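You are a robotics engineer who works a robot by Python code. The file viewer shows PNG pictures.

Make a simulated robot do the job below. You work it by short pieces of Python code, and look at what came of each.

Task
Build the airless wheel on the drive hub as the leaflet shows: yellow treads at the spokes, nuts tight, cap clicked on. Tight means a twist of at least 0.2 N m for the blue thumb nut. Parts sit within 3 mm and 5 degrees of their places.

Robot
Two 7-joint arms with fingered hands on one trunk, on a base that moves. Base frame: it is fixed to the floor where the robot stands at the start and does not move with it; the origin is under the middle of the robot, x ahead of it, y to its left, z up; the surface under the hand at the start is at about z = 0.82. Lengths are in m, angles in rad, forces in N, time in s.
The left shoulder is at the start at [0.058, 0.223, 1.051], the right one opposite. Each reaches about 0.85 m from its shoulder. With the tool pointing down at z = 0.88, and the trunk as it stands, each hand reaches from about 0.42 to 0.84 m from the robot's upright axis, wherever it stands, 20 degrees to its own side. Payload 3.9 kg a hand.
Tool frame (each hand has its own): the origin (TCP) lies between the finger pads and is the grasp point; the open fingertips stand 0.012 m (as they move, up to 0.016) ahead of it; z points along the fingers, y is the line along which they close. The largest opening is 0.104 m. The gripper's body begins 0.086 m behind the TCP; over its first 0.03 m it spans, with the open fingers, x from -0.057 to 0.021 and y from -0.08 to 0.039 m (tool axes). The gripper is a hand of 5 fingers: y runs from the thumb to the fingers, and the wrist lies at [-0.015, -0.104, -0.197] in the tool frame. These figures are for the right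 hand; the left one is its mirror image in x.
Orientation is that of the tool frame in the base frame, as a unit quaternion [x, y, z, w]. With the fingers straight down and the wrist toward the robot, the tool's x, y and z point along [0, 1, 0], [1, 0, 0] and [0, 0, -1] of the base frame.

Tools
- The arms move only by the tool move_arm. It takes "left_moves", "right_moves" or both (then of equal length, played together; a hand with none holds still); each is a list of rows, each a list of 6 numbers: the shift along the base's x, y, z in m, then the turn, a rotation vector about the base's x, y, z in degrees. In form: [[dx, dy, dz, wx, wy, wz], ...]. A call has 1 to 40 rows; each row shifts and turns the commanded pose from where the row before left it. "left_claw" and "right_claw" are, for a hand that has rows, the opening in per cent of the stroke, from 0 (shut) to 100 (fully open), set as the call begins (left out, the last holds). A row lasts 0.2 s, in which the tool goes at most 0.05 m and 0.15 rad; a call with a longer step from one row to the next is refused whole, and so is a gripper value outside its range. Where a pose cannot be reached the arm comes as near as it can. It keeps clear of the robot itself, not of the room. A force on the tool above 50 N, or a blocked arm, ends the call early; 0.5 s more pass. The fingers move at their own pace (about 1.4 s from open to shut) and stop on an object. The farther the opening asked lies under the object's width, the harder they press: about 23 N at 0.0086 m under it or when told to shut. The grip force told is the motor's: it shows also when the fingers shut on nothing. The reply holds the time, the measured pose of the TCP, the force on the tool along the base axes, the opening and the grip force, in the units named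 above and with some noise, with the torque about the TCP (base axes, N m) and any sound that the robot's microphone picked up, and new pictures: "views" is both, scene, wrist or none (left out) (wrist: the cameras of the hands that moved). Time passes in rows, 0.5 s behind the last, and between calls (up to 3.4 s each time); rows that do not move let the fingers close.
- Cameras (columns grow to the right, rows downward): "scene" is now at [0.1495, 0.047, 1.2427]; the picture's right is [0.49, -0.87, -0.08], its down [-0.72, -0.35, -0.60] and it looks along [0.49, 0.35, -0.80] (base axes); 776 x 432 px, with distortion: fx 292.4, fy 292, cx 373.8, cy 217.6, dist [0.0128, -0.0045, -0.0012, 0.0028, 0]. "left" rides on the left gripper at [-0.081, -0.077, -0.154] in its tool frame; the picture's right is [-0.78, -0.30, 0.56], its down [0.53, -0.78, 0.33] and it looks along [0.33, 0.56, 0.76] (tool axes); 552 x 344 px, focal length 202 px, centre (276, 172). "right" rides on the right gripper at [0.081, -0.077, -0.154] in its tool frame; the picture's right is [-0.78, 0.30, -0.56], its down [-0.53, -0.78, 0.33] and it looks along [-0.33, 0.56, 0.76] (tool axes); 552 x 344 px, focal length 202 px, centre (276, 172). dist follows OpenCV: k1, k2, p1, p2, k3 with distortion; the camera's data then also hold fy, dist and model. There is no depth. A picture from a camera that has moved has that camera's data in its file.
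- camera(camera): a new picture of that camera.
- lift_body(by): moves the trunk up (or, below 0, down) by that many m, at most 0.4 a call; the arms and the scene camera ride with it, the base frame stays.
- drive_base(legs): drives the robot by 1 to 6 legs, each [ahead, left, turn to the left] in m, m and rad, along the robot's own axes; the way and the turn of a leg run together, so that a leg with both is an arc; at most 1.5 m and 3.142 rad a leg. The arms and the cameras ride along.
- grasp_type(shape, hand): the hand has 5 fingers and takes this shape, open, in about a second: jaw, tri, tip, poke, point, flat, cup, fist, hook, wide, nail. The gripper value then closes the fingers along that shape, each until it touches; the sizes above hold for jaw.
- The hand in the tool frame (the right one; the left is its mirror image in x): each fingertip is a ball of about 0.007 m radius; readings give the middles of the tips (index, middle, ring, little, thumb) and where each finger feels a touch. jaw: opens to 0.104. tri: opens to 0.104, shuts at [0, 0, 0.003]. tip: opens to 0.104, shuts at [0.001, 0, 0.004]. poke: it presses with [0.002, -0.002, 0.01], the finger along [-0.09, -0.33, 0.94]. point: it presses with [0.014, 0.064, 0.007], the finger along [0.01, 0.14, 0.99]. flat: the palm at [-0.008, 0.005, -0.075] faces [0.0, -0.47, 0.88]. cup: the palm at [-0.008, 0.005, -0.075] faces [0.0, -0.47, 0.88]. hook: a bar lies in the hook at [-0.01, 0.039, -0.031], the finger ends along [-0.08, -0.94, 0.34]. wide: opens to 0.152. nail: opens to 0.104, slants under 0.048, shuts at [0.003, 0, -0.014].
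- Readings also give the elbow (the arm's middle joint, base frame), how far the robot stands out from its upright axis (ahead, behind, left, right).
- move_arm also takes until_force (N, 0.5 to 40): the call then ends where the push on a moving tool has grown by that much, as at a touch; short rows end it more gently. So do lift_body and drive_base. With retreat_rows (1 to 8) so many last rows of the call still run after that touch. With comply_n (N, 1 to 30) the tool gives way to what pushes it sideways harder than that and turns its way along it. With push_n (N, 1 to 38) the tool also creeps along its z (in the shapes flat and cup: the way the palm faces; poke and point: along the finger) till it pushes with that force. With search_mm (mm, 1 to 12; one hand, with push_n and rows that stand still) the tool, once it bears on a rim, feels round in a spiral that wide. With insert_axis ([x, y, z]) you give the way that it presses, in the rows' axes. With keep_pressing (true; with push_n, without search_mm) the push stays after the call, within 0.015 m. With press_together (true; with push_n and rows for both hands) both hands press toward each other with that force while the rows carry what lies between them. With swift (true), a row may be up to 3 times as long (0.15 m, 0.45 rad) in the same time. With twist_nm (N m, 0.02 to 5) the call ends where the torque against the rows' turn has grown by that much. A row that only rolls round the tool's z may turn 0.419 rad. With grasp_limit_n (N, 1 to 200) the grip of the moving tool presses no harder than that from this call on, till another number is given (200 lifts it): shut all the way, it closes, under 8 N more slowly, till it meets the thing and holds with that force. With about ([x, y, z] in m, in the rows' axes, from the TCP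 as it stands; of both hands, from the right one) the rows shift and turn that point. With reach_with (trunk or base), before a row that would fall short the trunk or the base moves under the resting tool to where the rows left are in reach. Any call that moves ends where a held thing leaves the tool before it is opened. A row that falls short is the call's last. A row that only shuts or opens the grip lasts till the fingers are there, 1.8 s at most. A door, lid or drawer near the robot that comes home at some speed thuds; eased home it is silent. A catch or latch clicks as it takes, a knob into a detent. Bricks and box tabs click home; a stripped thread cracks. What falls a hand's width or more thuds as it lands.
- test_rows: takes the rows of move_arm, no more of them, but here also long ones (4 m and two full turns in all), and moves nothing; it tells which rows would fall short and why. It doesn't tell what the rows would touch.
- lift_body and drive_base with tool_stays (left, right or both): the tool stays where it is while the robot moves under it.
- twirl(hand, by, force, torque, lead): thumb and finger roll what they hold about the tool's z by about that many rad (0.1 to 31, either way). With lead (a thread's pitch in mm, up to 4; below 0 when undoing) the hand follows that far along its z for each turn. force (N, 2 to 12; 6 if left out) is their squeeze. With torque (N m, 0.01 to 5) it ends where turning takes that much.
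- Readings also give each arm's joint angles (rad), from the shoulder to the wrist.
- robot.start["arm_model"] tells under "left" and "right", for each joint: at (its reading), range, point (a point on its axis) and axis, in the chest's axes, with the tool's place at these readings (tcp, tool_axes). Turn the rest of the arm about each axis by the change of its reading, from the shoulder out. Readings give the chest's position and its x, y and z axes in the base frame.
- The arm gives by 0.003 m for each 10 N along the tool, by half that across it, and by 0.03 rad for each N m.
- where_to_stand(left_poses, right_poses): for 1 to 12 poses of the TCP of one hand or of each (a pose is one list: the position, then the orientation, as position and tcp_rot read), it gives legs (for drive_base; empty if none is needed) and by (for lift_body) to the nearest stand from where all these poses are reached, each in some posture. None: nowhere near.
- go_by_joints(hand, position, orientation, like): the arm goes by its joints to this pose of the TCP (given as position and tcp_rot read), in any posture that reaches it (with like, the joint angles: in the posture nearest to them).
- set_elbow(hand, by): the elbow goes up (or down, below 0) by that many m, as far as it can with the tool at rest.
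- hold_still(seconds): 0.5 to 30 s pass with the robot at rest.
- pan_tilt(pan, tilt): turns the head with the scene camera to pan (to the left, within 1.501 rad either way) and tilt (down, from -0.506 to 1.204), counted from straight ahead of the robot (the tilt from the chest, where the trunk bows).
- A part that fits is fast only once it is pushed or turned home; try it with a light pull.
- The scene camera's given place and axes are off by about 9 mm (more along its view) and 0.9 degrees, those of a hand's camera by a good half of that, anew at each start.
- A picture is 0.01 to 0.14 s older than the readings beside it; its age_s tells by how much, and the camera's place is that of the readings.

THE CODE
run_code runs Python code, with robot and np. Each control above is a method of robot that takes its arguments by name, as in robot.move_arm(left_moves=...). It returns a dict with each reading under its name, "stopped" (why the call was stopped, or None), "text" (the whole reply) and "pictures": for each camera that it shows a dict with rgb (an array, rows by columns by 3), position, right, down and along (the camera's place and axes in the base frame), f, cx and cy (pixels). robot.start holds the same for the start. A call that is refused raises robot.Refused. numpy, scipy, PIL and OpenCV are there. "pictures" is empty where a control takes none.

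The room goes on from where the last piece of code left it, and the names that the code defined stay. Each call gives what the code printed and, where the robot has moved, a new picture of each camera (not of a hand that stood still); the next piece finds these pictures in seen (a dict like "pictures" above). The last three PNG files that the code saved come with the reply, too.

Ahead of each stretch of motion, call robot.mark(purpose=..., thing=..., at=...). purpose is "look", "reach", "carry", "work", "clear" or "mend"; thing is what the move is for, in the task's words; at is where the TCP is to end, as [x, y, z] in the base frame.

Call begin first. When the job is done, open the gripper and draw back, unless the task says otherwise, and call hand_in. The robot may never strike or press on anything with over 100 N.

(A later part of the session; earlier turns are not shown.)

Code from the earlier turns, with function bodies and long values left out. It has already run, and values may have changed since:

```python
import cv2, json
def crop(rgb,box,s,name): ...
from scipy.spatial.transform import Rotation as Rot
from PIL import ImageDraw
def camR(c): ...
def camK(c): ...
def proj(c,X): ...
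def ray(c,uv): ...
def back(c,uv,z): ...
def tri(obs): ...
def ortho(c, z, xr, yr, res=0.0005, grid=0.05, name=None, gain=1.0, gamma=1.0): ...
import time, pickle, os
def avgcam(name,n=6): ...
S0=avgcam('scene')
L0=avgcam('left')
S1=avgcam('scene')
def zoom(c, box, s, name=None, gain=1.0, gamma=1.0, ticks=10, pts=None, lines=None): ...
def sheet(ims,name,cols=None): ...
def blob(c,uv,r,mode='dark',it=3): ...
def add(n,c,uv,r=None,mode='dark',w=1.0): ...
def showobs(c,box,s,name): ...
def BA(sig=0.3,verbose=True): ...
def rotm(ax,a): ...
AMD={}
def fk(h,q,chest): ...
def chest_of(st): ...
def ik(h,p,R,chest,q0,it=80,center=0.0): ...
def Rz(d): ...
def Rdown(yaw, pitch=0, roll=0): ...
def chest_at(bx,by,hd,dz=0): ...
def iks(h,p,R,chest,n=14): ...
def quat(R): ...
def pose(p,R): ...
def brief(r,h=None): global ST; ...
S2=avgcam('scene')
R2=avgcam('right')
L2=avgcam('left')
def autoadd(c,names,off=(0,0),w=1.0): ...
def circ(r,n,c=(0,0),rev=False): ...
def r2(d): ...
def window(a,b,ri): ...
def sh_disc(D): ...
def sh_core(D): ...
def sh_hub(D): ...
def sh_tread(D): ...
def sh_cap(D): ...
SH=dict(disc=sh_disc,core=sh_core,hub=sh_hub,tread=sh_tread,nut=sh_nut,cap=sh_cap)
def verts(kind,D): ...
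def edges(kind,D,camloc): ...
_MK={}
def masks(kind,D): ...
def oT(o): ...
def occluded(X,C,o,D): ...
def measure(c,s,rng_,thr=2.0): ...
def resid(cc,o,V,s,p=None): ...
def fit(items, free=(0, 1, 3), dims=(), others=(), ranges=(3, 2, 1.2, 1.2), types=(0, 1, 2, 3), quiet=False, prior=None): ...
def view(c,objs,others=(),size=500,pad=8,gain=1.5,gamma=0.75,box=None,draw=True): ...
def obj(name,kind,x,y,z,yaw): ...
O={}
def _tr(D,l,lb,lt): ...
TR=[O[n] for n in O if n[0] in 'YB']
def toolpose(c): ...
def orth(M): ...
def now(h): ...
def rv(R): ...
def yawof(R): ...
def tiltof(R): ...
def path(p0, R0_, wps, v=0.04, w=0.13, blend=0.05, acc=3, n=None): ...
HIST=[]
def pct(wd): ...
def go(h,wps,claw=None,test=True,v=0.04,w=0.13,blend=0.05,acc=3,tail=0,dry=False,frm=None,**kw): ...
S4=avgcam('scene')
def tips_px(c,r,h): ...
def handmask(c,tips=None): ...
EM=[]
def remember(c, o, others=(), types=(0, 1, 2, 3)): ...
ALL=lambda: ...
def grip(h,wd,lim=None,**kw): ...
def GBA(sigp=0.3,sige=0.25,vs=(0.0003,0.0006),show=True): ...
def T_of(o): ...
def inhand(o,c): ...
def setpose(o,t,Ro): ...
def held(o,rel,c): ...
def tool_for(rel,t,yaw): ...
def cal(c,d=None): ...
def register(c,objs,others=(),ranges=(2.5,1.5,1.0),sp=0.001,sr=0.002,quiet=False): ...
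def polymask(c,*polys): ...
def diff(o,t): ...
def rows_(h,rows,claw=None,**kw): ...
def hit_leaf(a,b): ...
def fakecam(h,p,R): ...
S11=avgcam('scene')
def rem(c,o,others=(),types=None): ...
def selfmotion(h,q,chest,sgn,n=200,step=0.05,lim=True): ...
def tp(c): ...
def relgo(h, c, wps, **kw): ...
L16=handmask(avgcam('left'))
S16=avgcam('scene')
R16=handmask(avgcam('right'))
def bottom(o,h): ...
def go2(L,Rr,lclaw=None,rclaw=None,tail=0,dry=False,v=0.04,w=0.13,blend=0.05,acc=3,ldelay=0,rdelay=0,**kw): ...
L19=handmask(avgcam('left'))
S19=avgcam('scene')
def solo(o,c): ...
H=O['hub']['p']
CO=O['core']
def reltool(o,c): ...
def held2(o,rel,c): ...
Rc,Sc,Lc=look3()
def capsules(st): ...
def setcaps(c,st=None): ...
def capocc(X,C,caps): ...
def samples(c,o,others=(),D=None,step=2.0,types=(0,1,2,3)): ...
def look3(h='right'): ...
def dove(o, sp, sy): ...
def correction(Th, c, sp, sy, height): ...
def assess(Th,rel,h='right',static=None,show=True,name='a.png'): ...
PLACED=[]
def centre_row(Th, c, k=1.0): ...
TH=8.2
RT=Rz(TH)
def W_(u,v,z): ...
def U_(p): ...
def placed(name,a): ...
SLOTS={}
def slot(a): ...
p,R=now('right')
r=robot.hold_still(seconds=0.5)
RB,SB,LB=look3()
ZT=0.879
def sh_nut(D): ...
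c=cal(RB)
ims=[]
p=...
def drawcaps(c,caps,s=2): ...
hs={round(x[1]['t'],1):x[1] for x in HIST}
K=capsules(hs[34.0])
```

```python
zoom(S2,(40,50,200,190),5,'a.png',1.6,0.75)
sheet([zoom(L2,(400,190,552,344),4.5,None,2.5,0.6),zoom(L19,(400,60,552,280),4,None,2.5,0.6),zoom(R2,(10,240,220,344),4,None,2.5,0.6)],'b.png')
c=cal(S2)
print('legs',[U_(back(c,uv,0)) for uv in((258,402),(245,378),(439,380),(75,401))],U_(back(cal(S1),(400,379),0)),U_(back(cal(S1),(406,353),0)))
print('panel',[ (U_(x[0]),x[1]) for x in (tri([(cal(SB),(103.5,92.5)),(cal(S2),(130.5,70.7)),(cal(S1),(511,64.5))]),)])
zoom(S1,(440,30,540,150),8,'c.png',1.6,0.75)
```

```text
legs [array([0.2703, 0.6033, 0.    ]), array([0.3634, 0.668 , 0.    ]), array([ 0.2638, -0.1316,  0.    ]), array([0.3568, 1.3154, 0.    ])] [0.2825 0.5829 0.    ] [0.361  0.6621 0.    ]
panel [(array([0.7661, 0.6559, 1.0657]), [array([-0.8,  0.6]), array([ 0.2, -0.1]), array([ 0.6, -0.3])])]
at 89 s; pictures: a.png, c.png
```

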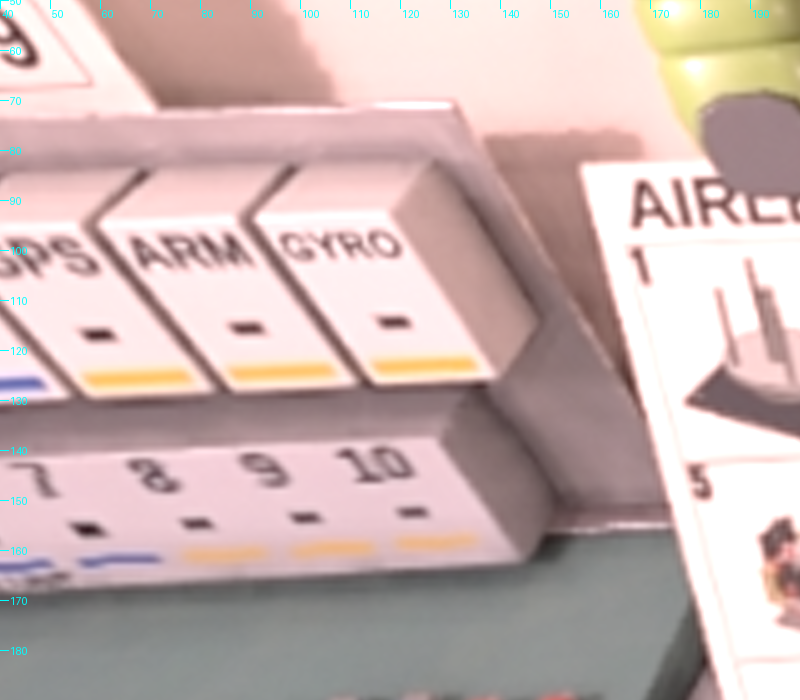

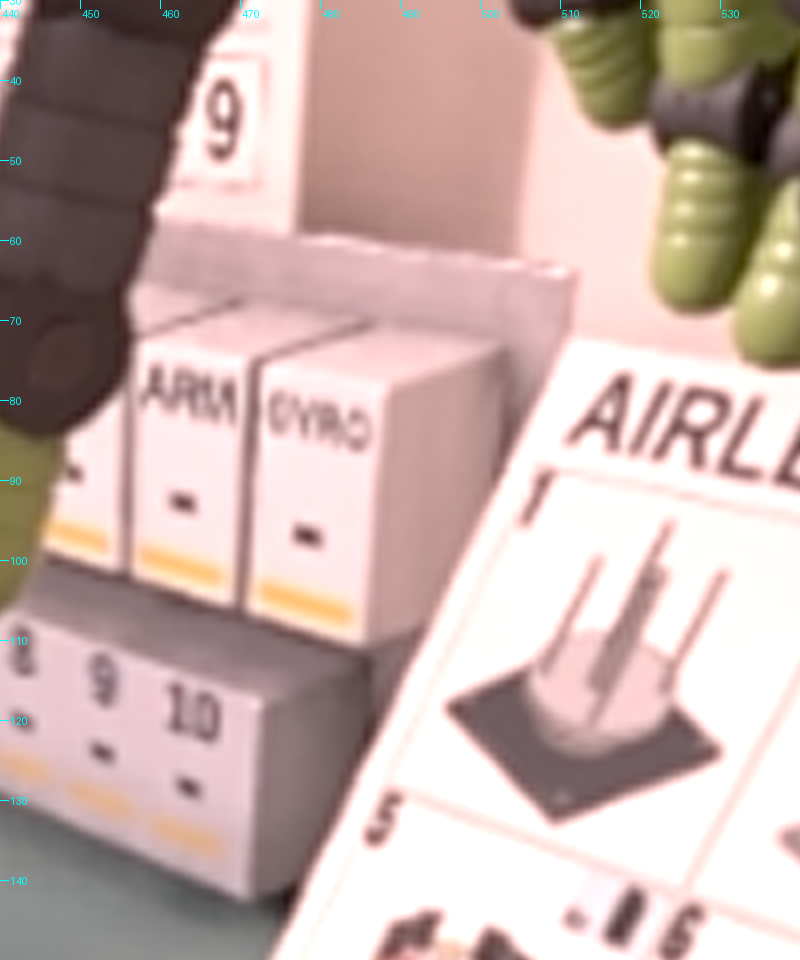

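```python
x=tri([(cal(SB),(87.5,118)),(cal(S2),(118.2,92.3)),(cal(S1),(488,77.8))]);print('module top',U_(x[0]),x[1])
x=tri([(cal(S2),(145,162.5)),(cal(S1),(471,143))]);print('module foot',U_(x[0]),x[1])
x=tri([(cal(L2),(461.5,290.5)),(cal(R2),(85.5,296.5)),(cal(L19),(512,222))]);print('e-stop',U_(x[0])-U_([-0.102,0.1912,0]),x[1])
cc=dict(cal(L19));I1=ortho(cc,x[0][2],(-0.45,0.35),(-0.2,0.6),0.001,0.1,None,2.5,0.6)
I2=ortho(cal(L2),x[0][2],(-0.45,0.35),(-0.2,0.6),0.001,0.1,None,2.5,0.6)
sheet([I1,I2],'a.png')
sheet([zoom(L2,(400,190,552,344),4.5,None,2.5,0.6,50),zoom(L19,(400,60,552,280),4,None,2.5,0.6,50)],'b.png')
```

```text
module top [0.7073 0.6702 1.0461] [array([-0.3,  0.6]), array([-0. , -0.5]), array([0.2, 0.1])]
module foot [0.716  0.7253 0.8487] [array([0. , 0.1]), array([ 0. , -0.1])]
e-stop [0.0645 0.182  0.2137] [array([-2.5, -1.6]), array([0.8, 1.2]), array([2.3, 0.4])]
at 89 s; pictures: a.png, b.png
```

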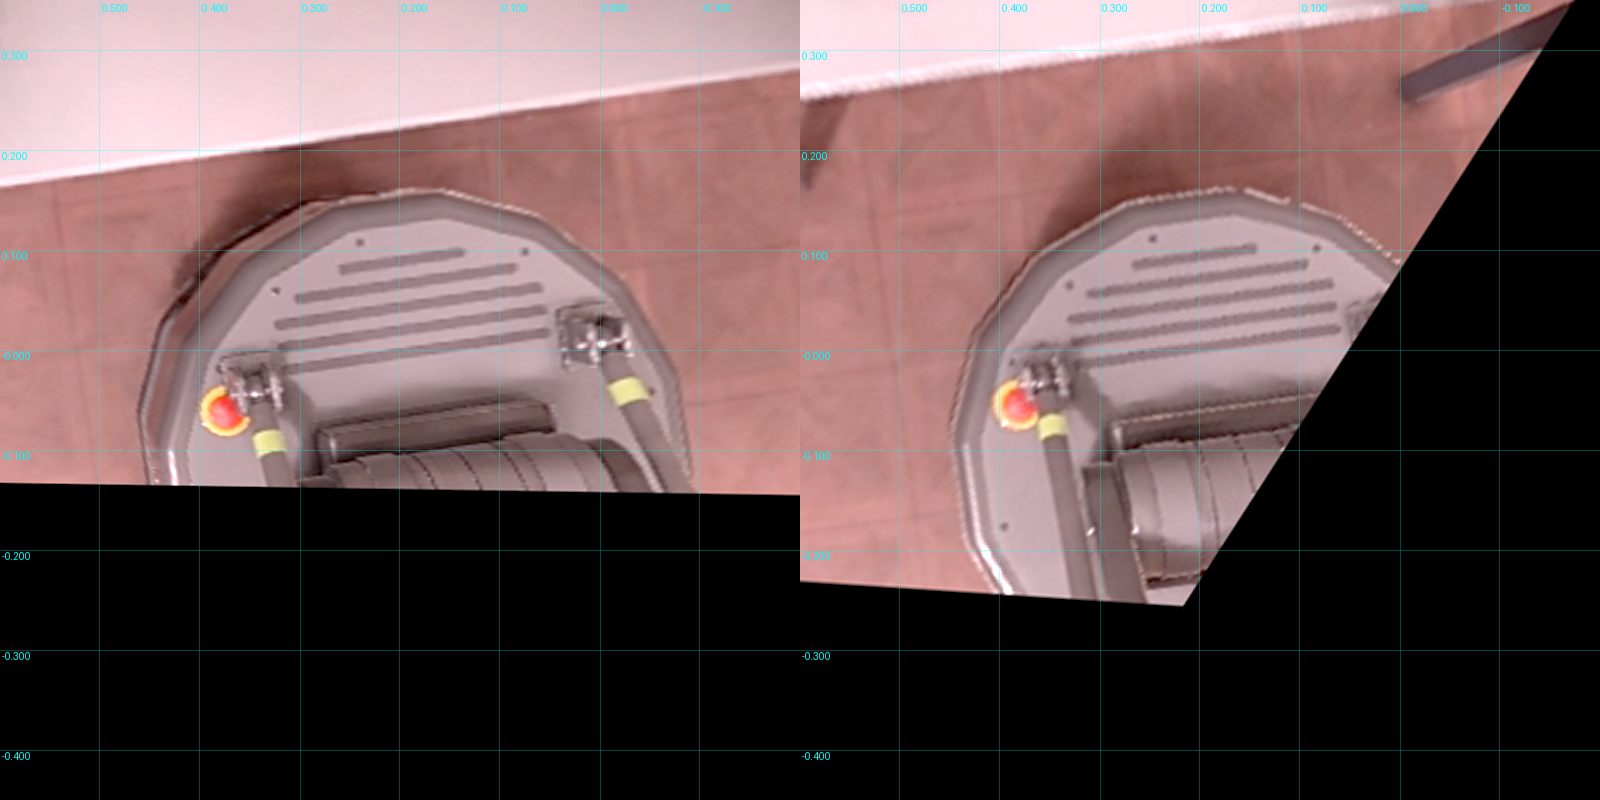

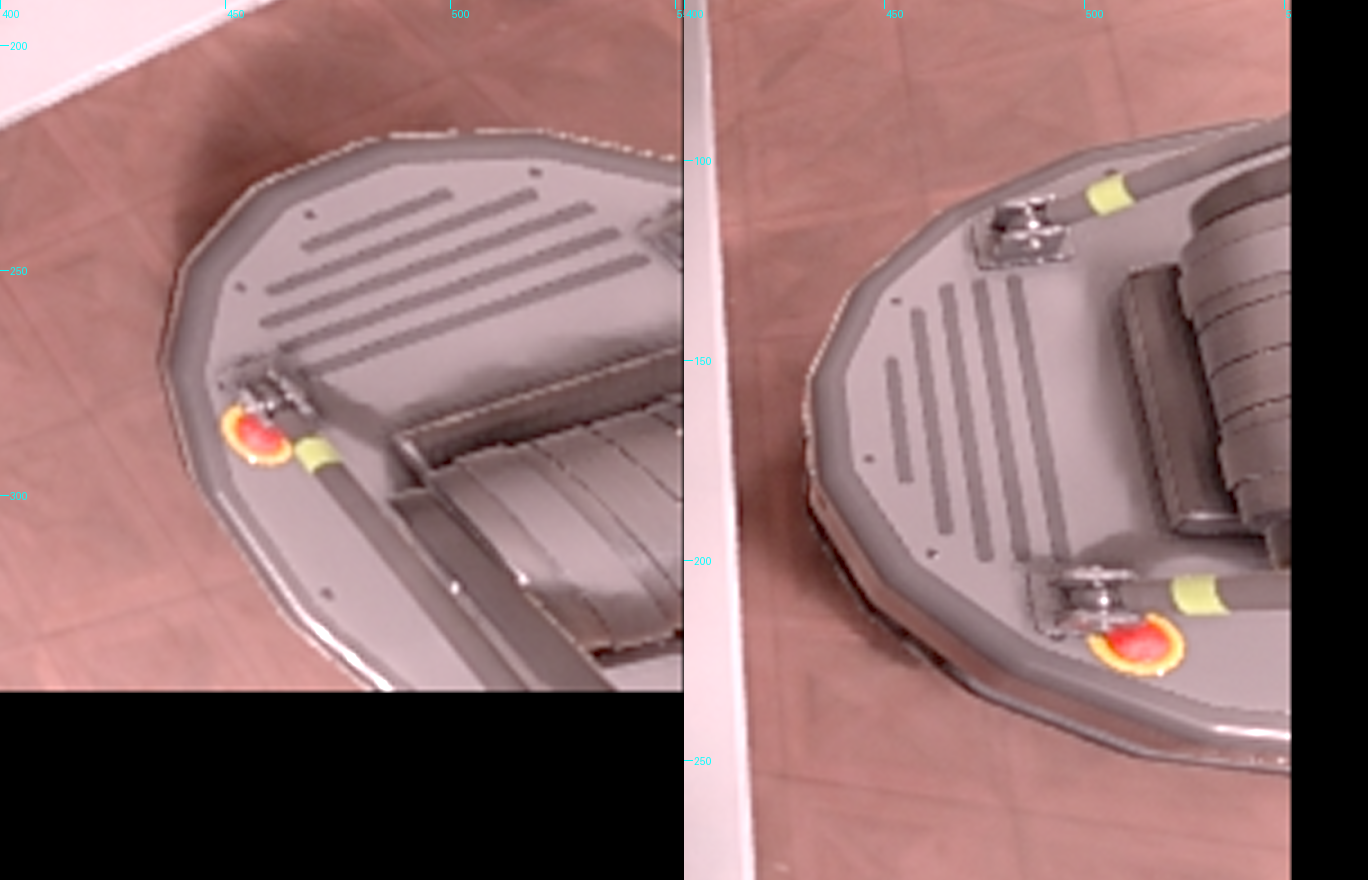

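```python
from scipy.optimize import minimize
def _sph(a,b,r0,r1=None,n=None):
    r1=r0 if r1 is None else r1;a=np.array(a,float);b=np.array(b,float);n=n or max(2,int(np.linalg.norm(b-a)/min(r0,r1)*1.5)+1)
    t=np.linspace(0,1,n)[:,None];return np.c_[a+t*(b-a),r0+t*(r1-r0)]
def hand_spheres(half=0.036):
    # right hand, tool frame, fingertip pinch; half = y of the tips' middles. Returns (fingers that grip, the rest)
    f=[_sph([0,-half,0.003],[0,-half-0.016,-0.022],0.008,0.011),_sph([0,half,0.004],[0,half+0.014,-0.022],0.0075,0.009)]
    b=[_sph([0,-half-0.016,-0.022],[0,-0.052,-0.05],0.011,0.014),_sph([0,-0.052,-0.05],[0,-0.05,-0.09],0.014,0.021),
       _sph([0,half+0.014,-0.022],[0.003,max(half+0.008,0.04),-0.05],0.009,0.011),_sph([0.003,max(half+0.008,0.04),-0.05],[0.008,0.025,-0.08],0.011,0.014)]
    for x,z in((-0.010,-0.030),(-0.027,-0.038),(-0.042,-0.045)):b+=[_sph([x,0.0,z-0.016],[x,0.014,z],0.008),_sph([x,0.014,z],[x,0.032,z-0.006],0.009),_sph([x,0.032,z-0.006],[x,0.025,-0.08],0.011)]
    for x in(0.003,-0.018,-0.038):b+=[_sph([x,0.018,-0.085],[x*0.7-0.004,-0.04,-0.13],0.021,0.024)]
    b+=[_sph([-0.015,-0.045,-0.125],[-0.015,-0.09,-0.18],0.033,0.036),_sph([0.085,-0.083,-0.162],[0.088,-0.088,-0.168],0.026),_sph([0.085,-0.085,-0.165],[0,-0.085,-0.17],0.009)]
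    return np.vstack(f),np.vstack(b)
def robot_spheres(h,q,chest,HS):
    p,R,pts,axs=fk(h,q,chest);sx=np.array([1 if h=='right' else -1,1,1])
    w=lambda S:np.c_[(S[:,:3]*sx)@R.T+p,S[:,3]]
    arm=np.vstack([_sph(pts[1],pts[3],0.068,0.062,5),_sph(pts[3],pts[4],0.058,0.046,3),_sph(pts[4],pts[5]+(pts[4]-pts[5])*0.2,0.044,0.037,12),_sph(pts[5]+(pts[4]-pts[5])*0.1,pts[5],0.037,0.044,2)])
    return p,R,w(HS[0]),w(HS[1]),arm
def _box(P,lo,hi):
    d=np.maximum(np.array(lo)-P,P-np.array(hi));return np.linalg.norm(np.maximum(d,0),axis=1)+np.minimum(d.max(1),0)
def _cyl(P,c,r_,z):
    d=np.c_[np.hypot(P[:,0]-c[0],P[:,1]-c[1])-r_,P[:,2]-z];return np.linalg.norm(np.maximum(d,0),axis=1)+np.minimum(d.max(1),0)
_WG=np.array([[0.510,0.82],[0.706,0.82],[0.706,0.826],[0.645,1.04],[0.664,1.081],[0.657,1.086]])
def _seg(Q,a,b):
    t=np.clip((Q-a)@(b-a)/((b-a)@(b-a)),0,1);return np.linalg.norm(Q-a-t[:,None]*(b-a),axis=1)
def _leaf(P):
    Q=P[:,[0,2]];d=np.min([_seg(Q,_WG[i],_WG[(i+1)%6]) for i in range(6)],0)
    ins=(Q[:,0]>0.510+(Q[:,1]-0.82)*0.5526)&(Q[:,0]<np.interp(Q[:,1],[0.82,1.04,1.083],[0.706,0.645,0.664]))&(Q[:,1]<1.083)
    d=np.where(ins,-d,d);e=np.maximum(0.135-P[:,1],P[:,1]-0.559);dd=np.c_[d,e]
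    return np.linalg.norm(np.maximum(dd,0),axis=1)+np.minimum(dd.max(1),0)
def clear_of(S,parts=(),table=True):
    P=S[:,:3]@RT;out={'leaflet':_leaf(P),'wall':0.85-P[:,0],'panel':np.minimum(_box(P,[0.755,0.652,0.8],[0.85,1.4,1.07]),_box(P,[0.70,0.668,0.8],[0.85,1.4,1.05])),'bench':_box(P,[0.33,0.632,0.8],[0.85,1.4,0.856]),'wheel':_cyl(P,U_(H[:3]),0.108,WHEELZ)}
    if table:out['table']=_box(P,[0.24,-0.17,0.79],[0.836,0.63,0.82])
    for n in parts:
        o=O[n];out[n]=_cyl(P,U_(o['p'][:3]),{'nut':0.014,'cap':0.017,'disc':0.092}.get(o['kind'],0.023),o['p'][2])
    return {k:v-S[:,3] for k,v in out.items()}
WHEELZ=0.945
def chest_uv(u,v,hd,cx=-0.032,cz=1.272,tilt=0.0):
    R=Rz(TH+hd);return W_(u,v,0)+R@[cx,0,cz],R@Rot.from_euler('y',tilt,degrees=True).as_matrix()
def report(h,q,chest,HS,parts=()):
    p,R,f,b,a=robot_spheres(h,q,chest,HS);out={}
    for nm,S,tb in(('tip',f,False),('hand',b,True),('arm',a,True)):
        for k,v in clear_of(S,parts,tb).items():out[nm+'-'+k]=v.min()
    return sorted(((round(v*1000),k) for k,v in out.items()))[:4]
def best_grasp(h,target,psi,half,parts,cz=1.272,cx=-0.032,tilt=0,maxpitch=10,maxroll=35,umax=0.18,tries=4,base=None,seeds=None,yawtol=0):
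    HS=hand_spheres(half);m=AMD[h];best=None
    def unpack(x): return x[:7],chest_uv(x[7],x[8],np.degrees(x[9]),cx,cz,tilt),Rdown(psi+np.degrees(x[13]),np.degrees(x[10]),np.degrees(x[11]))
    def eq(x):
        q,ch,Rg=unpack(x);p,R,_,_=fk(h,q,ch);return np.r_[p-target,0.2*cv2.Rodrigues(R@Rg.T)[0].ravel()]*10
    def ineq(x):
        q,ch,_=unpack(x);p,R,f,b,a=robot_spheres(h,q,ch,HS);S=np.vstack([b,a]);c1=clear_of(S,parts);c2=clear_of(f,parts,False)
        nb=len(b);g=[]
        for k,v in c1.items():g+=[v[:nb].min()-x[12]*(0.3 if k not in('leaflet','wall','panel') else 1),v[nb:].min()-x[12]-0.004]
        g+=[v.min()-0.3*x[12] for v in c2.values()]
        g+=[np.hypot(x[7]-0.28,x[8]-lv)-0.315 for lv in(0.60,-0.135)]
        return np.array(g)*10
    bnds=[(a+0.12,b-0.12) for a,b in m['rng']];bnds[3]=(0.45,2.4)
    bnds+=([(-0.1,umax),(0.0,0.45),(-0.6,0.6)] if base is None else [(base[0],base[0]),(base[1],base[1]),(np.radians(base[2]),)*2])+[(-np.radians(maxpitch),np.radians(maxpitch)),(-np.radians(maxroll),np.radians(maxroll)),(-0.1,0.035),(-np.radians(yawtol),np.radians(yawtol))]
    for k in range(tries):
        b0=[umax-0.02,0.23,0.25 if h=='right' else -0.25] if base is None else [base[0],base[1],np.radians(base[2])]
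        s0=(seeds or [[1.5,0.3,-1.9,1.0,-2.0,0.8,-2.0],[1.5,0.3,-1.9,1.0,1.1,-0.8,1.1],[1.5,0.3,-1.9,1.0,-2.0,0.8,2.5],[1.5,0.3,-1.9,1.0,1.1,-0.8,-1.5]])
        q,e=ik(h,np.array(target),Rdown(psi),chest_uv(b0[0],b0[1],np.degrees(b0[2]),cx,cz,tilt),s0[k%len(s0)],40)
        s=minimize(lambda x:-10*x[12]+0.15*x[10]**2+0.05*x[11]**2+0.1*x[7]+0.02*x[9]**2,np.r_[q,b0,0,0,0,0],method='SLSQP',bounds=bnds,constraints=[dict(type='eq',fun=eq),dict(type='ineq',fun=ineq)],options=dict(maxiter=40,ftol=1e-4))
        if np.abs(eq(s.x)).max()<0.01 and ineq(s.x).min()>-0.02 and(best is None or s.fun<best.fun-1e-3):best=s
    if best is None:return None
    x=best.x;q,ch,_=unpack(x)
    return dict(h=h,psi=round(psi+np.degrees(x[13])),clear=round(x[12]*1000),base=(round(x[7],3),round(x[8],3),round(np.degrees(x[9]))),pitch=round(np.degrees(x[10])),roll=round(np.degrees(x[11])),q=np.round(q,2),near=report(h,q,ch,HS,parts))
def show(d):
    print(None if d is None else ' '.join('%s=%s'%(k,(tuple(float(a) for a in v) if k=='base' else v)) for k,v in d.items()))
t0=time.time()
o=O['Y4'];th=np.degrees(o['p'][3]);tg=o['p'][:3]-[0,0,0.005]
for h in('right','left'):
    for psi,half in((th-90,0.034),(th,0.031),(th-180,0.031),(th+90,0.034)):
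        show(best_grasp(h,tg,psi,half,['B5','N3','B7','B4'],tries=2))
print(time.time()-t0)
```

```text
h=right psi=-15 clear=9 base=(0.129, 0.322, 28.0) pitch=-10 roll=-7 q=[ 1.65  0.53 -2.45  1.2  -1.73  0.94 -1.45] near=[(9, 'hand-wall'), (13, 'arm-leaflet'), (13, 'tip-wall'), (32, 'hand-leaflet')]
h=right psi=75 clear=2 base=(0.074, 0.221, 31.0) pitch=8 roll=7 q=[ 1.12  0.58 -1.3   0.53  2.16 -0.83 -1.09] near=[(2, 'hand-leaflet'), (2, 'hand-wall'), (6, 'arm-leaflet'), (39, 'hand-B5')]
h=right psi=-105 clear=9 base=(0.178, 0.302, 30.0) pitch=-10 roll=23 q=[ 1.61  0.38 -2.45  1.21 -1.47  1.33  0.33] near=[(9, 'hand-leaflet'), (9, 'hand-wall'), (13, 'arm-leaflet'), (43, 'tip-N3')]
h=right psi=165 clear=-7 base=(0.104, 0.327, 34.0) pitch=-10 roll=-35 q=[ 1.09  0.85 -1.39  0.64  2.28 -1.33 -2.87] near=[(-3, 'arm-wall'), (8, 'arm-leaflet'), (12, 'hand-wall'), (21, 'tip-wall')]
h=left psi=-15 clear=6 base=(0.136, 0.288, -30.0) pitch=-8 roll=-1 q=[ 1.62  0.66 -2.35  1.29 -1.85  0.52 -2.05] near=[(6, 'hand-wall'), (8, 'hand-leaflet'), (10, 'arm-leaflet'), (14, 'tip-wall')]
h=left psi=75 clear=6 base=(0.18, 0.23, -34.0) pitch=2 roll=-3 q=[ 1.65  0.55 -2.45  1.4  -1.73  1.33 -0.43] near=[(6, 'hand-wall'), (10, 'arm-leaflet'), (30, 'hand-leaflet'), (38, 'tip-N3')]
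h=left psi=-105 clear=19 base=(0.137, 0.278, -21.0) pitch=-10 roll=12 q=[ 1.4   0.42 -2.02  0.69  2.43 -0.92 -1.75] near=[(19, 'hand-leaflet'), (23, 'arm-leaflet'), (23, 'arm-wall'), (32, 'hand-wall')]
h=left psi=165 clear=0 base=(0.141, 0.148, -34.0) pitch=-10 roll=-35 q=[ 1.28  0.48 -1.93  0.61 -1.61  1.74  0.61] near=[(3, 'hand-wall'), (4, 'arm-wall'), (5, 'arm-leaflet'), (21, 'tip-wall')]
21.3463077545166
at 89 s; pictures: none, as the robot has not moved
```

```python
sheet([zoom(L2,(50,55,210,200),5,None,1.3,0.8),zoom(S2,(0,0,90,90),8,None,1.3,0.8)],'a.png')
sheet([zoom(S1,(390,0,490,70),7,None,1.3,0.8),zoom(SB,(0,40,70,110),7,None,1.3,0.8)],'b.png')
def stretch(c,box,s):
    g=cv2.GaussianBlur(c['rgbf'].mean(2),(0,0),0.7)-cv2.GaussianBlur(c['rgbf'].mean(2),(0,0),6)
    d=dict(c);d['rgbf']=np.repeat((128+g*18)[...,None],3,2);return zoom(d,box,s,None,1,1,20)
sheet([stretch(RB,(150,20,400,200),3),stretch(SB,(250,0,500,110),3),stretch(L0,(100,0,350,140),3),stretch(S2,(250,0,500,100),3)],'c.png',2)
```

```text
at 89 s; pictures: a.png, b.png, c.png
```

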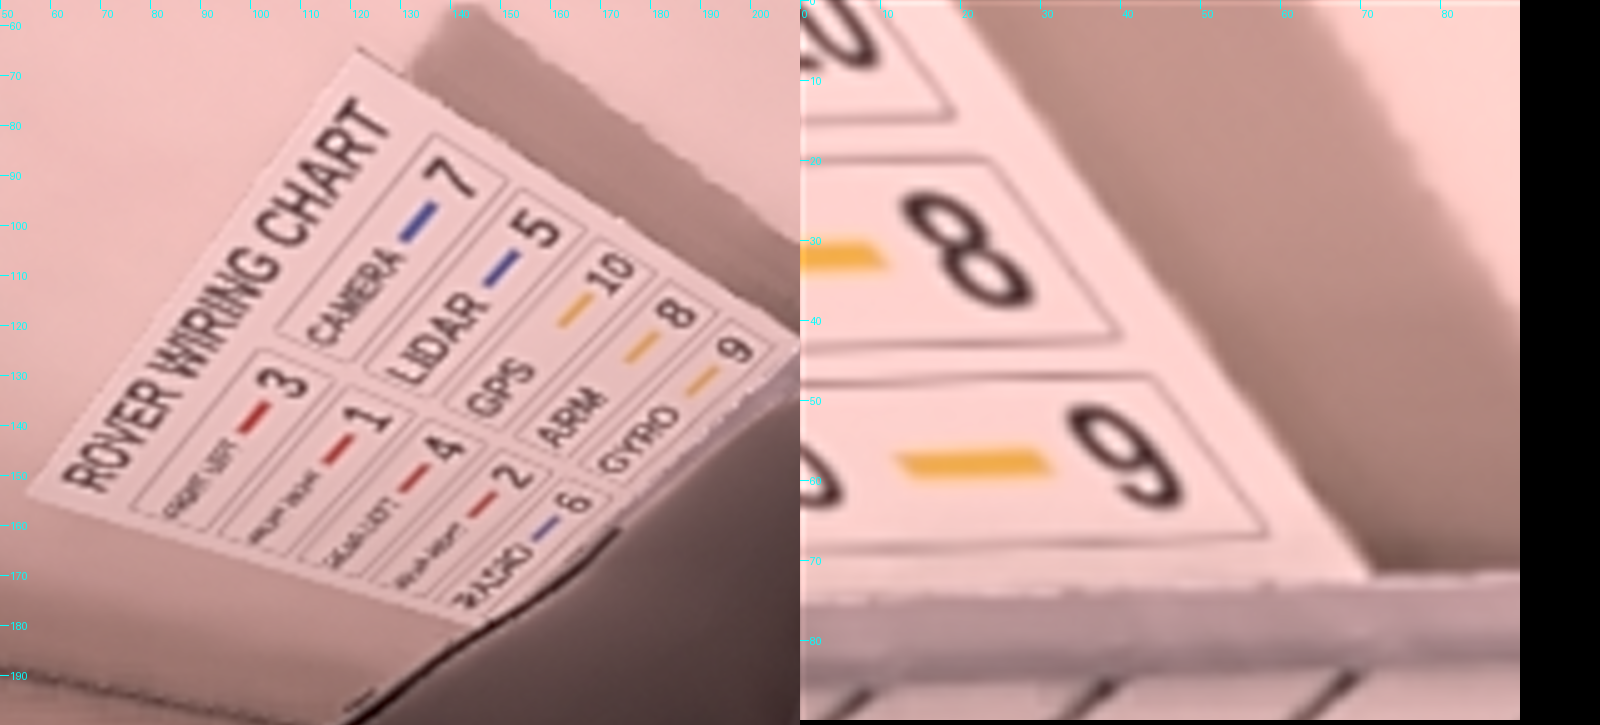

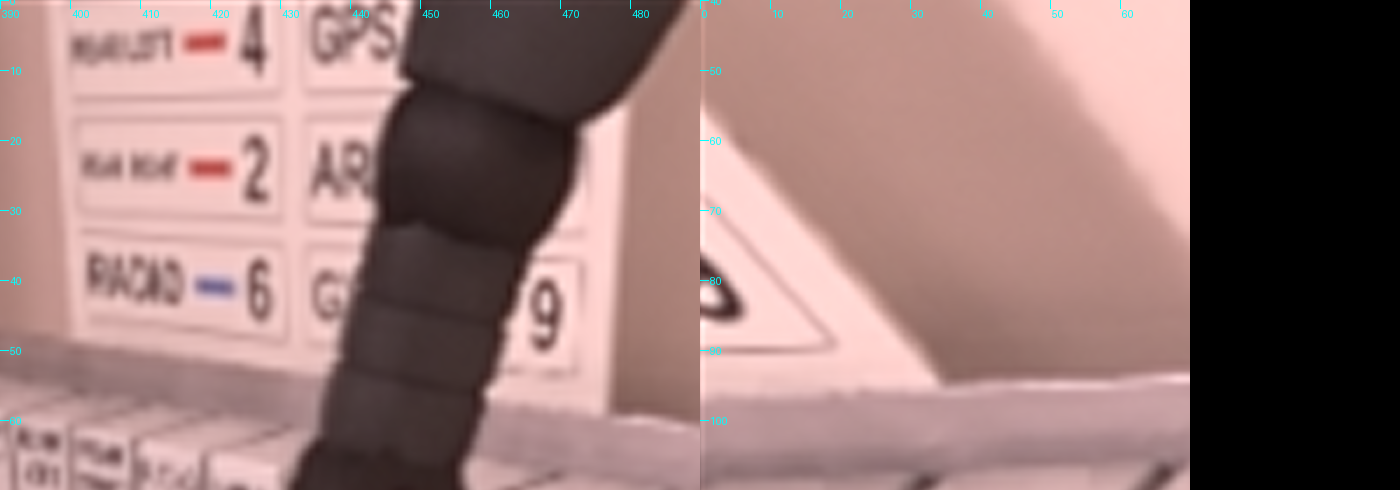

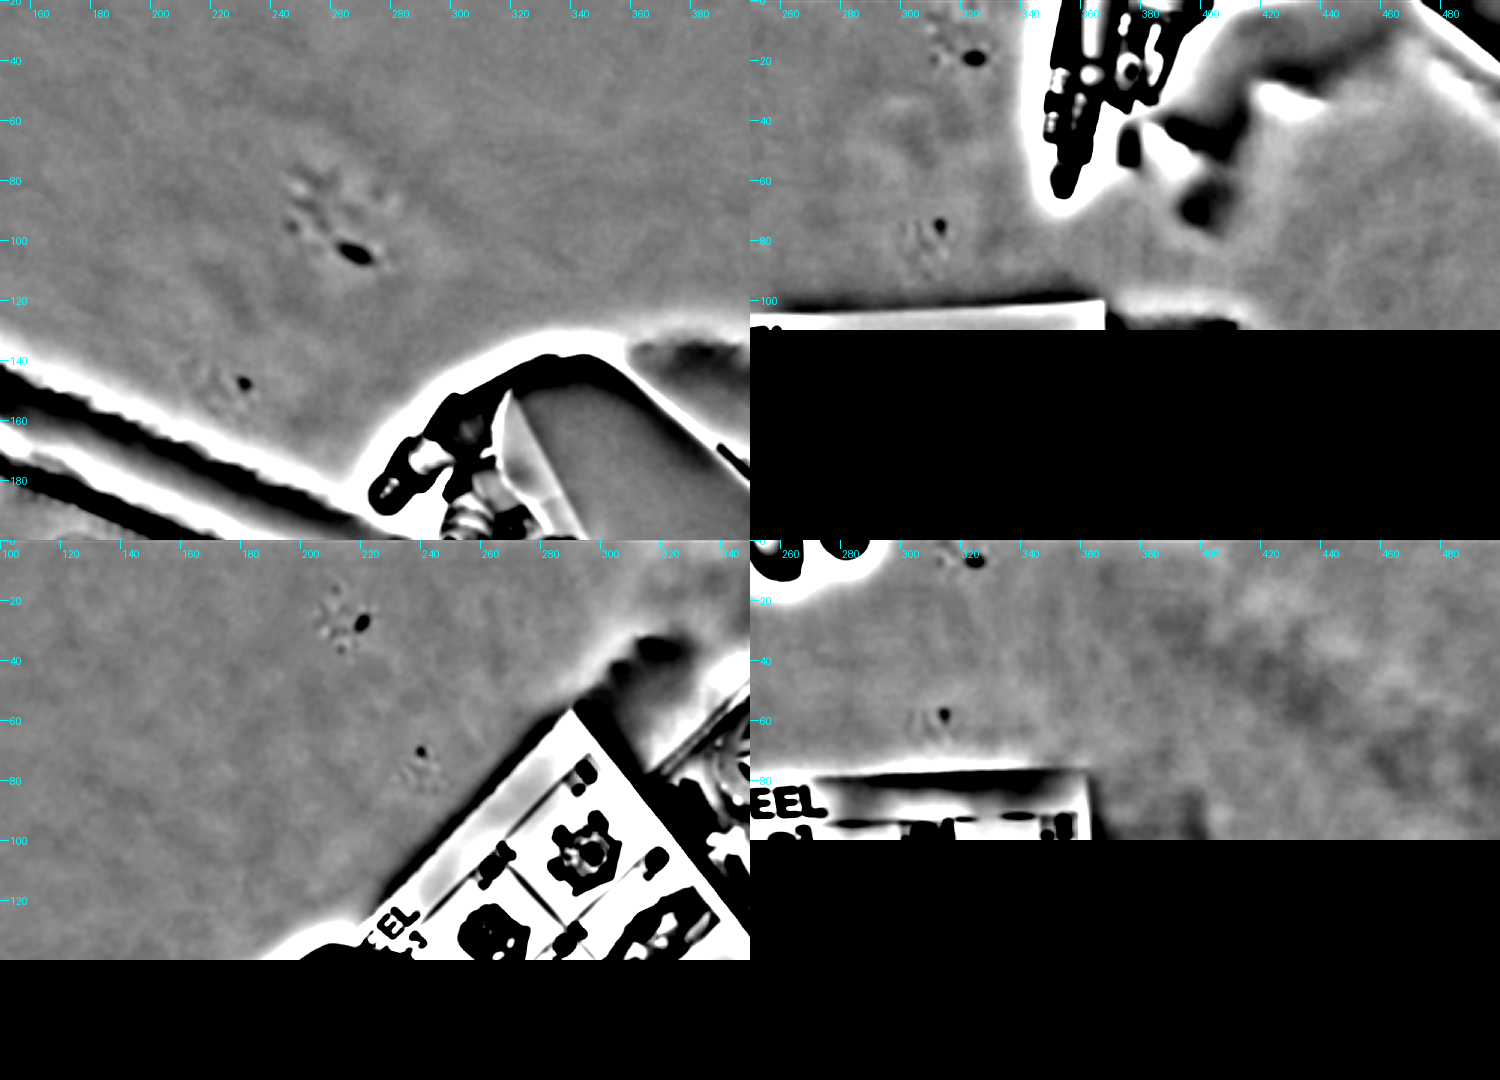

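```python
for obs in([(RB,(268,104)),(SB,(324.8,19.2)),(L0,(220.8,27.2)),(S2,(325,6.7))],[(RB,(231.5,147.7)),(SB,(313.2,75)),(L0,(240.2,70.3)),(S2,(314.8,58.2))]):
    x=tri([(cal(c),u) for c,u in obs]);print(U_(x[0]),x[1])
zoom(SB,(330,0,420,80),10,'a.png',3,0.7)
K=capsules(SB['state'])
def drawS(c,S,box,s):
    I=zoom(c,box,s,None,3.0,0.7,0);d=ImageDraw.Draw(I,'RGBA');cc=cal(c)
    for x in S:
        q=x[:3];r_=x[3];v=q-cc['position'];L=np.linalg.norm(v)
        if v@cc['along']<0.06 or L<r_*1.1:continue
        v=v/L;e1=np.cross(v,[0,0,1.]);e1/=np.linalg.norm(e1);e2=np.cross(v,e1);t=np.linspace(0,2*np.pi,25)[:,None]
        u=(proj(cc,q+r_*L/np.sqrt(L*L-r_*r_)*(np.cos(t)*e1+np.sin(t)*e2))-box[:2])*s
        d.line([tuple(x) for x in u],fill=(0,255,0,70))
    return I
def toolS(st,h,half):
    p=np.array(st[h+'_position']);R=Rot.from_quat(st[h+'_tcp_rot']).as_matrix();S=np.vstack(hand_spheres(half));return np.c_[(S[:,:3]*[1 if h=='right' else -1,1,1])@R.T+p,S[:,3]]
sheet([drawS(SB,toolS(SB['state'],'left',0.035),(0,130,190,270),4),drawS(Lc,toolS(Lc['state'],'right',0.026),(150,0,400,120),3),drawS(Sc,toolS(Sc['state'],'right',0.026),(200,100,380,270),4),drawS(S16,toolS(hs[48.0],'left',0.026),(250,70,430,230),4)],'b.png',2)
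```

```text
[0.8504 0.2071 1.1609] [array([0.6, 0.5]), array([0. , 0.2]), array([-0.3,  0. ]), array([-0.1, -0. ])]
[0.8518 0.2456 1.0496] [array([-0. , -0.1]), array([0.2, 0.2]), array([0. , 0.1]), array([-0.1, -0.3])]
at 89 s; pictures: a.png, b.png
```

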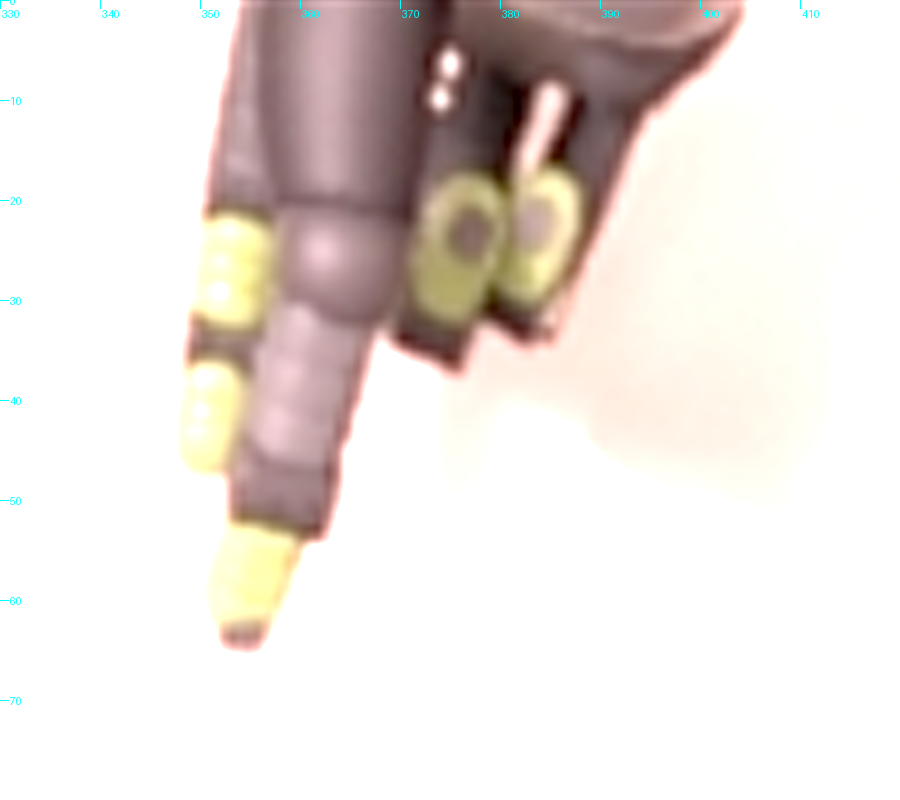

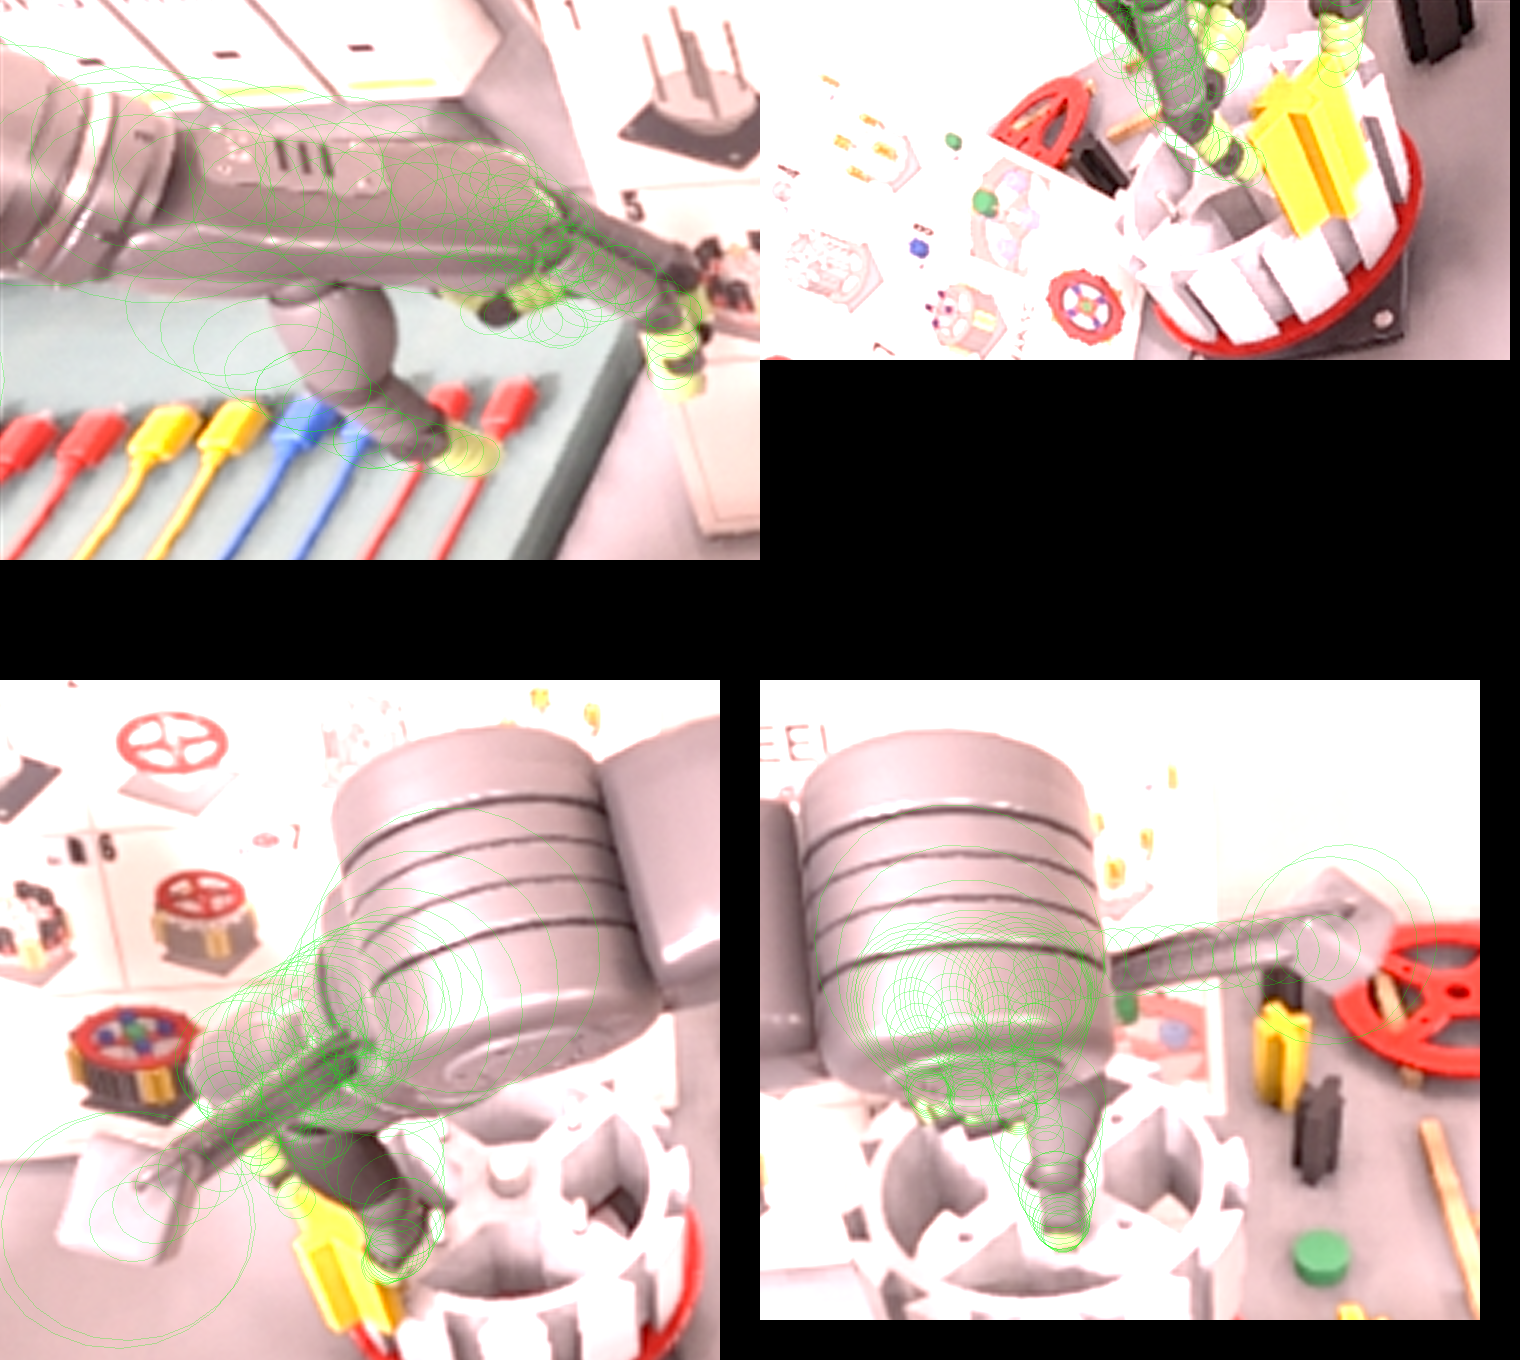

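```python
def hand_spheres(half=0.036):
    f=[_sph([0,-half,0.003],[0,-half-0.013,-0.018],0.008,0.010),_sph([0,half,0.004],[0,half+0.012,-0.02],0.0075,0.009)]
    b=[_sph([0,-half-0.013,-0.018],[0,-0.045,-0.045],0.010,0.013),_sph([0,-0.045,-0.045],[0,-0.035,-0.085],0.013,0.019),
       _sph([0,half+0.012,-0.02],[0.003,max(half+0.008,0.04),-0.045],0.009,0.011),_sph([0.003,max(half+0.008,0.04),-0.045],[0.008,0.025,-0.08],0.011,0.014)]
    for x,z in((-0.010,-0.033),(-0.027,-0.040),(-0.042,-0.047)):b+=[_sph([x,0.0,z-0.016],[x,0.014,z],0.008),_sph([x,0.014,z],[x,0.032,z-0.006],0.009),_sph([x,0.032,z-0.006],[x,0.025,-0.08],0.011)]
    for x in(0.003,-0.018,-0.038):b+=[_sph([x,0.018,-0.085],[x*0.7-0.004,-0.04,-0.13],0.021,0.024)]
    b+=[_sph([-0.015,-0.05,-0.135],[-0.015,-0.09,-0.18],0.031,0.036),_sph([0.083,-0.080,-0.159],[0.084,-0.082,-0.161],0.019),_sph([0.085,-0.085,-0.165],[0,-0.075,-0.16],0.008)]
    return np.vstack(f),np.vstack(b)
t0=time.time()
NEAR={'B5':['B4'],'B7':['N3','B8'],'B8':['N4'],'B4':['B5','D2'],'Y4':['B5','N3','B7','B4']}
for n,hs_ in(('Y4',('right','left')),('B7',('left',)),('B8',('left',))):
  o=O[n];th=np.degrees(o['p'][3]);tg=o['p'][:3]-[0,0,0.005];print(n,round(th))
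  for h in hs_:
    for psi,half in((th-90,0.034),(th,0.031),(th-180,0.031),(th+90,0.034)):
        psi=(psi+180)%360-180
        if abs(psi-8)>140:continue
        show(best_grasp(h,tg,psi,half,NEAR[n],tries=2,maxpitch=14,yawtol=5))
print(time.time()-t0)
```

```text
Y4 75
h=right psi=-20 clear=12 base=(0.12, 0.312, 29.0) pitch=-14 roll=2 q=[ 1.66  0.58 -2.45  1.19 -1.64  0.83 -1.38] near=[(12, 'hand-wall'), (16, 'arm-leaflet'), (17, 'tip-wall'), (33, 'hand-leaflet')]
h=right psi=80 clear=8 base=(0.146, 0.205, 21.0) pitch=-5 roll=-2 q=[ 1.31  0.43 -1.75  0.85  1.9  -0.69 -0.66] near=[(8, 'hand-leaflet'), (8, 'hand-wall'), (12, 'arm-leaflet'), (35, 'tip-N3')]
h=right psi=-100 clear=13 base=(0.18, 0.301, 34.0) pitch=-9 roll=20 q=[ 1.64  0.5  -2.45  1.33 -1.52  1.32  0.29] near=[(13, 'hand-leaflet'), (13, 'hand-wall'), (17, 'arm-leaflet'), (41, 'tip-N3')]
h=left psi=-10 clear=7 base=(0.145, 0.267, -28.0) pitch=-8 roll=-6 q=[ 1.67  0.68 -2.45  1.35 -1.86  0.42 -1.89] near=[(7, 'hand-wall'), (11, 'arm-leaflet'), (14, 'tip-wall'), (30, 'hand-leaflet')]
h=left psi=70 clear=11 base=(0.18, 0.221, -28.0) pitch=-2 roll=0 q=[ 1.65  0.44 -2.45  1.3  -1.68  1.25 -0.64] near=[(11, 'hand-wall'), (15, 'arm-leaflet'), (33, 'hand-leaflet'), (38, 'tip-N3')]
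h=left psi=-110 clear=26 base=(0.14, 0.285, -22.0) pitch=-14 roll=14 q=[ 1.45  0.43 -2.11  0.79  2.42 -0.85 -1.77] near=[(26, 'hand-leaflet'), (30, 'arm-leaflet'), (30, 'arm-wall'), (39, 'hand-wall')]
B7 173
h=left psi=78 clear=12 base=(0.163, 0.287, -32.0) pitch=-3 roll=6 q=[ 1.68  0.77 -2.45  1.46 -1.7   1.32 -0.65] near=[(7, 'tip-B8'), (8, 'hand-B8'), (12, 'hand-wall'), (16, 'arm-leaflet')]
h=left psi=-4 clear=-34 base=(-0.06, 0.247, -31.0) pitch=10 roll=12 q=[ 1.39  0.84 -2.21  0.84  0.89 -0.34  1.17] near=[(-34, 'hand-leaflet'), (-20, 'arm-leaflet'), (3, 'tip-leaflet'), (40, 'tip-B8')]
h=left psi=-102 clear=19 base=(0.132, 0.294, -26.0) pitch=-5 roll=3 q=[ 1.4   0.86 -2.01  0.93  2.5  -1.04 -1.81] near=[(7, 'tip-B8'), (10, 'hand-B8'), (19, 'hand-leaflet'), (23, 'arm-leaflet')]
B8 187
h=left psi=92 clear=9 base=(0.152, 0.308, -27.0) pitch=-9 roll=-1 q=[ 1.7   0.8  -2.45  1.41 -1.66  1.21 -0.55] near=[(9, 'hand-wall'), (13, 'arm-leaflet'), (17, 'hand-leaflet'), (34, 'tip-N4')]
h=left psi=7 clear=-34 base=(-0.034, 0.256, -28.0) pitch=10 roll=5 q=[ 1.42  0.93 -2.22  0.95 -2.31  0.36 -1.78] near=[(-34, 'hand-leaflet'), (-20, 'arm-leaflet'), (0, 'tip-leaflet'), (54, 'hand-table')]
h=left psi=-88 clear=18 base=(0.079, 0.358, -30.0) pitch=-4 roll=-4 q=[ 1.18  0.79 -1.55  0.49  2.29 -1.28 -1.67] near=[(18, 'hand-leaflet'), (22, 'arm-leaflet'), (22, 'arm-panel'), (22, 'arm-wall')]
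26.980780124664307
at 89 s; pictures: none, as the robot has not moved
```

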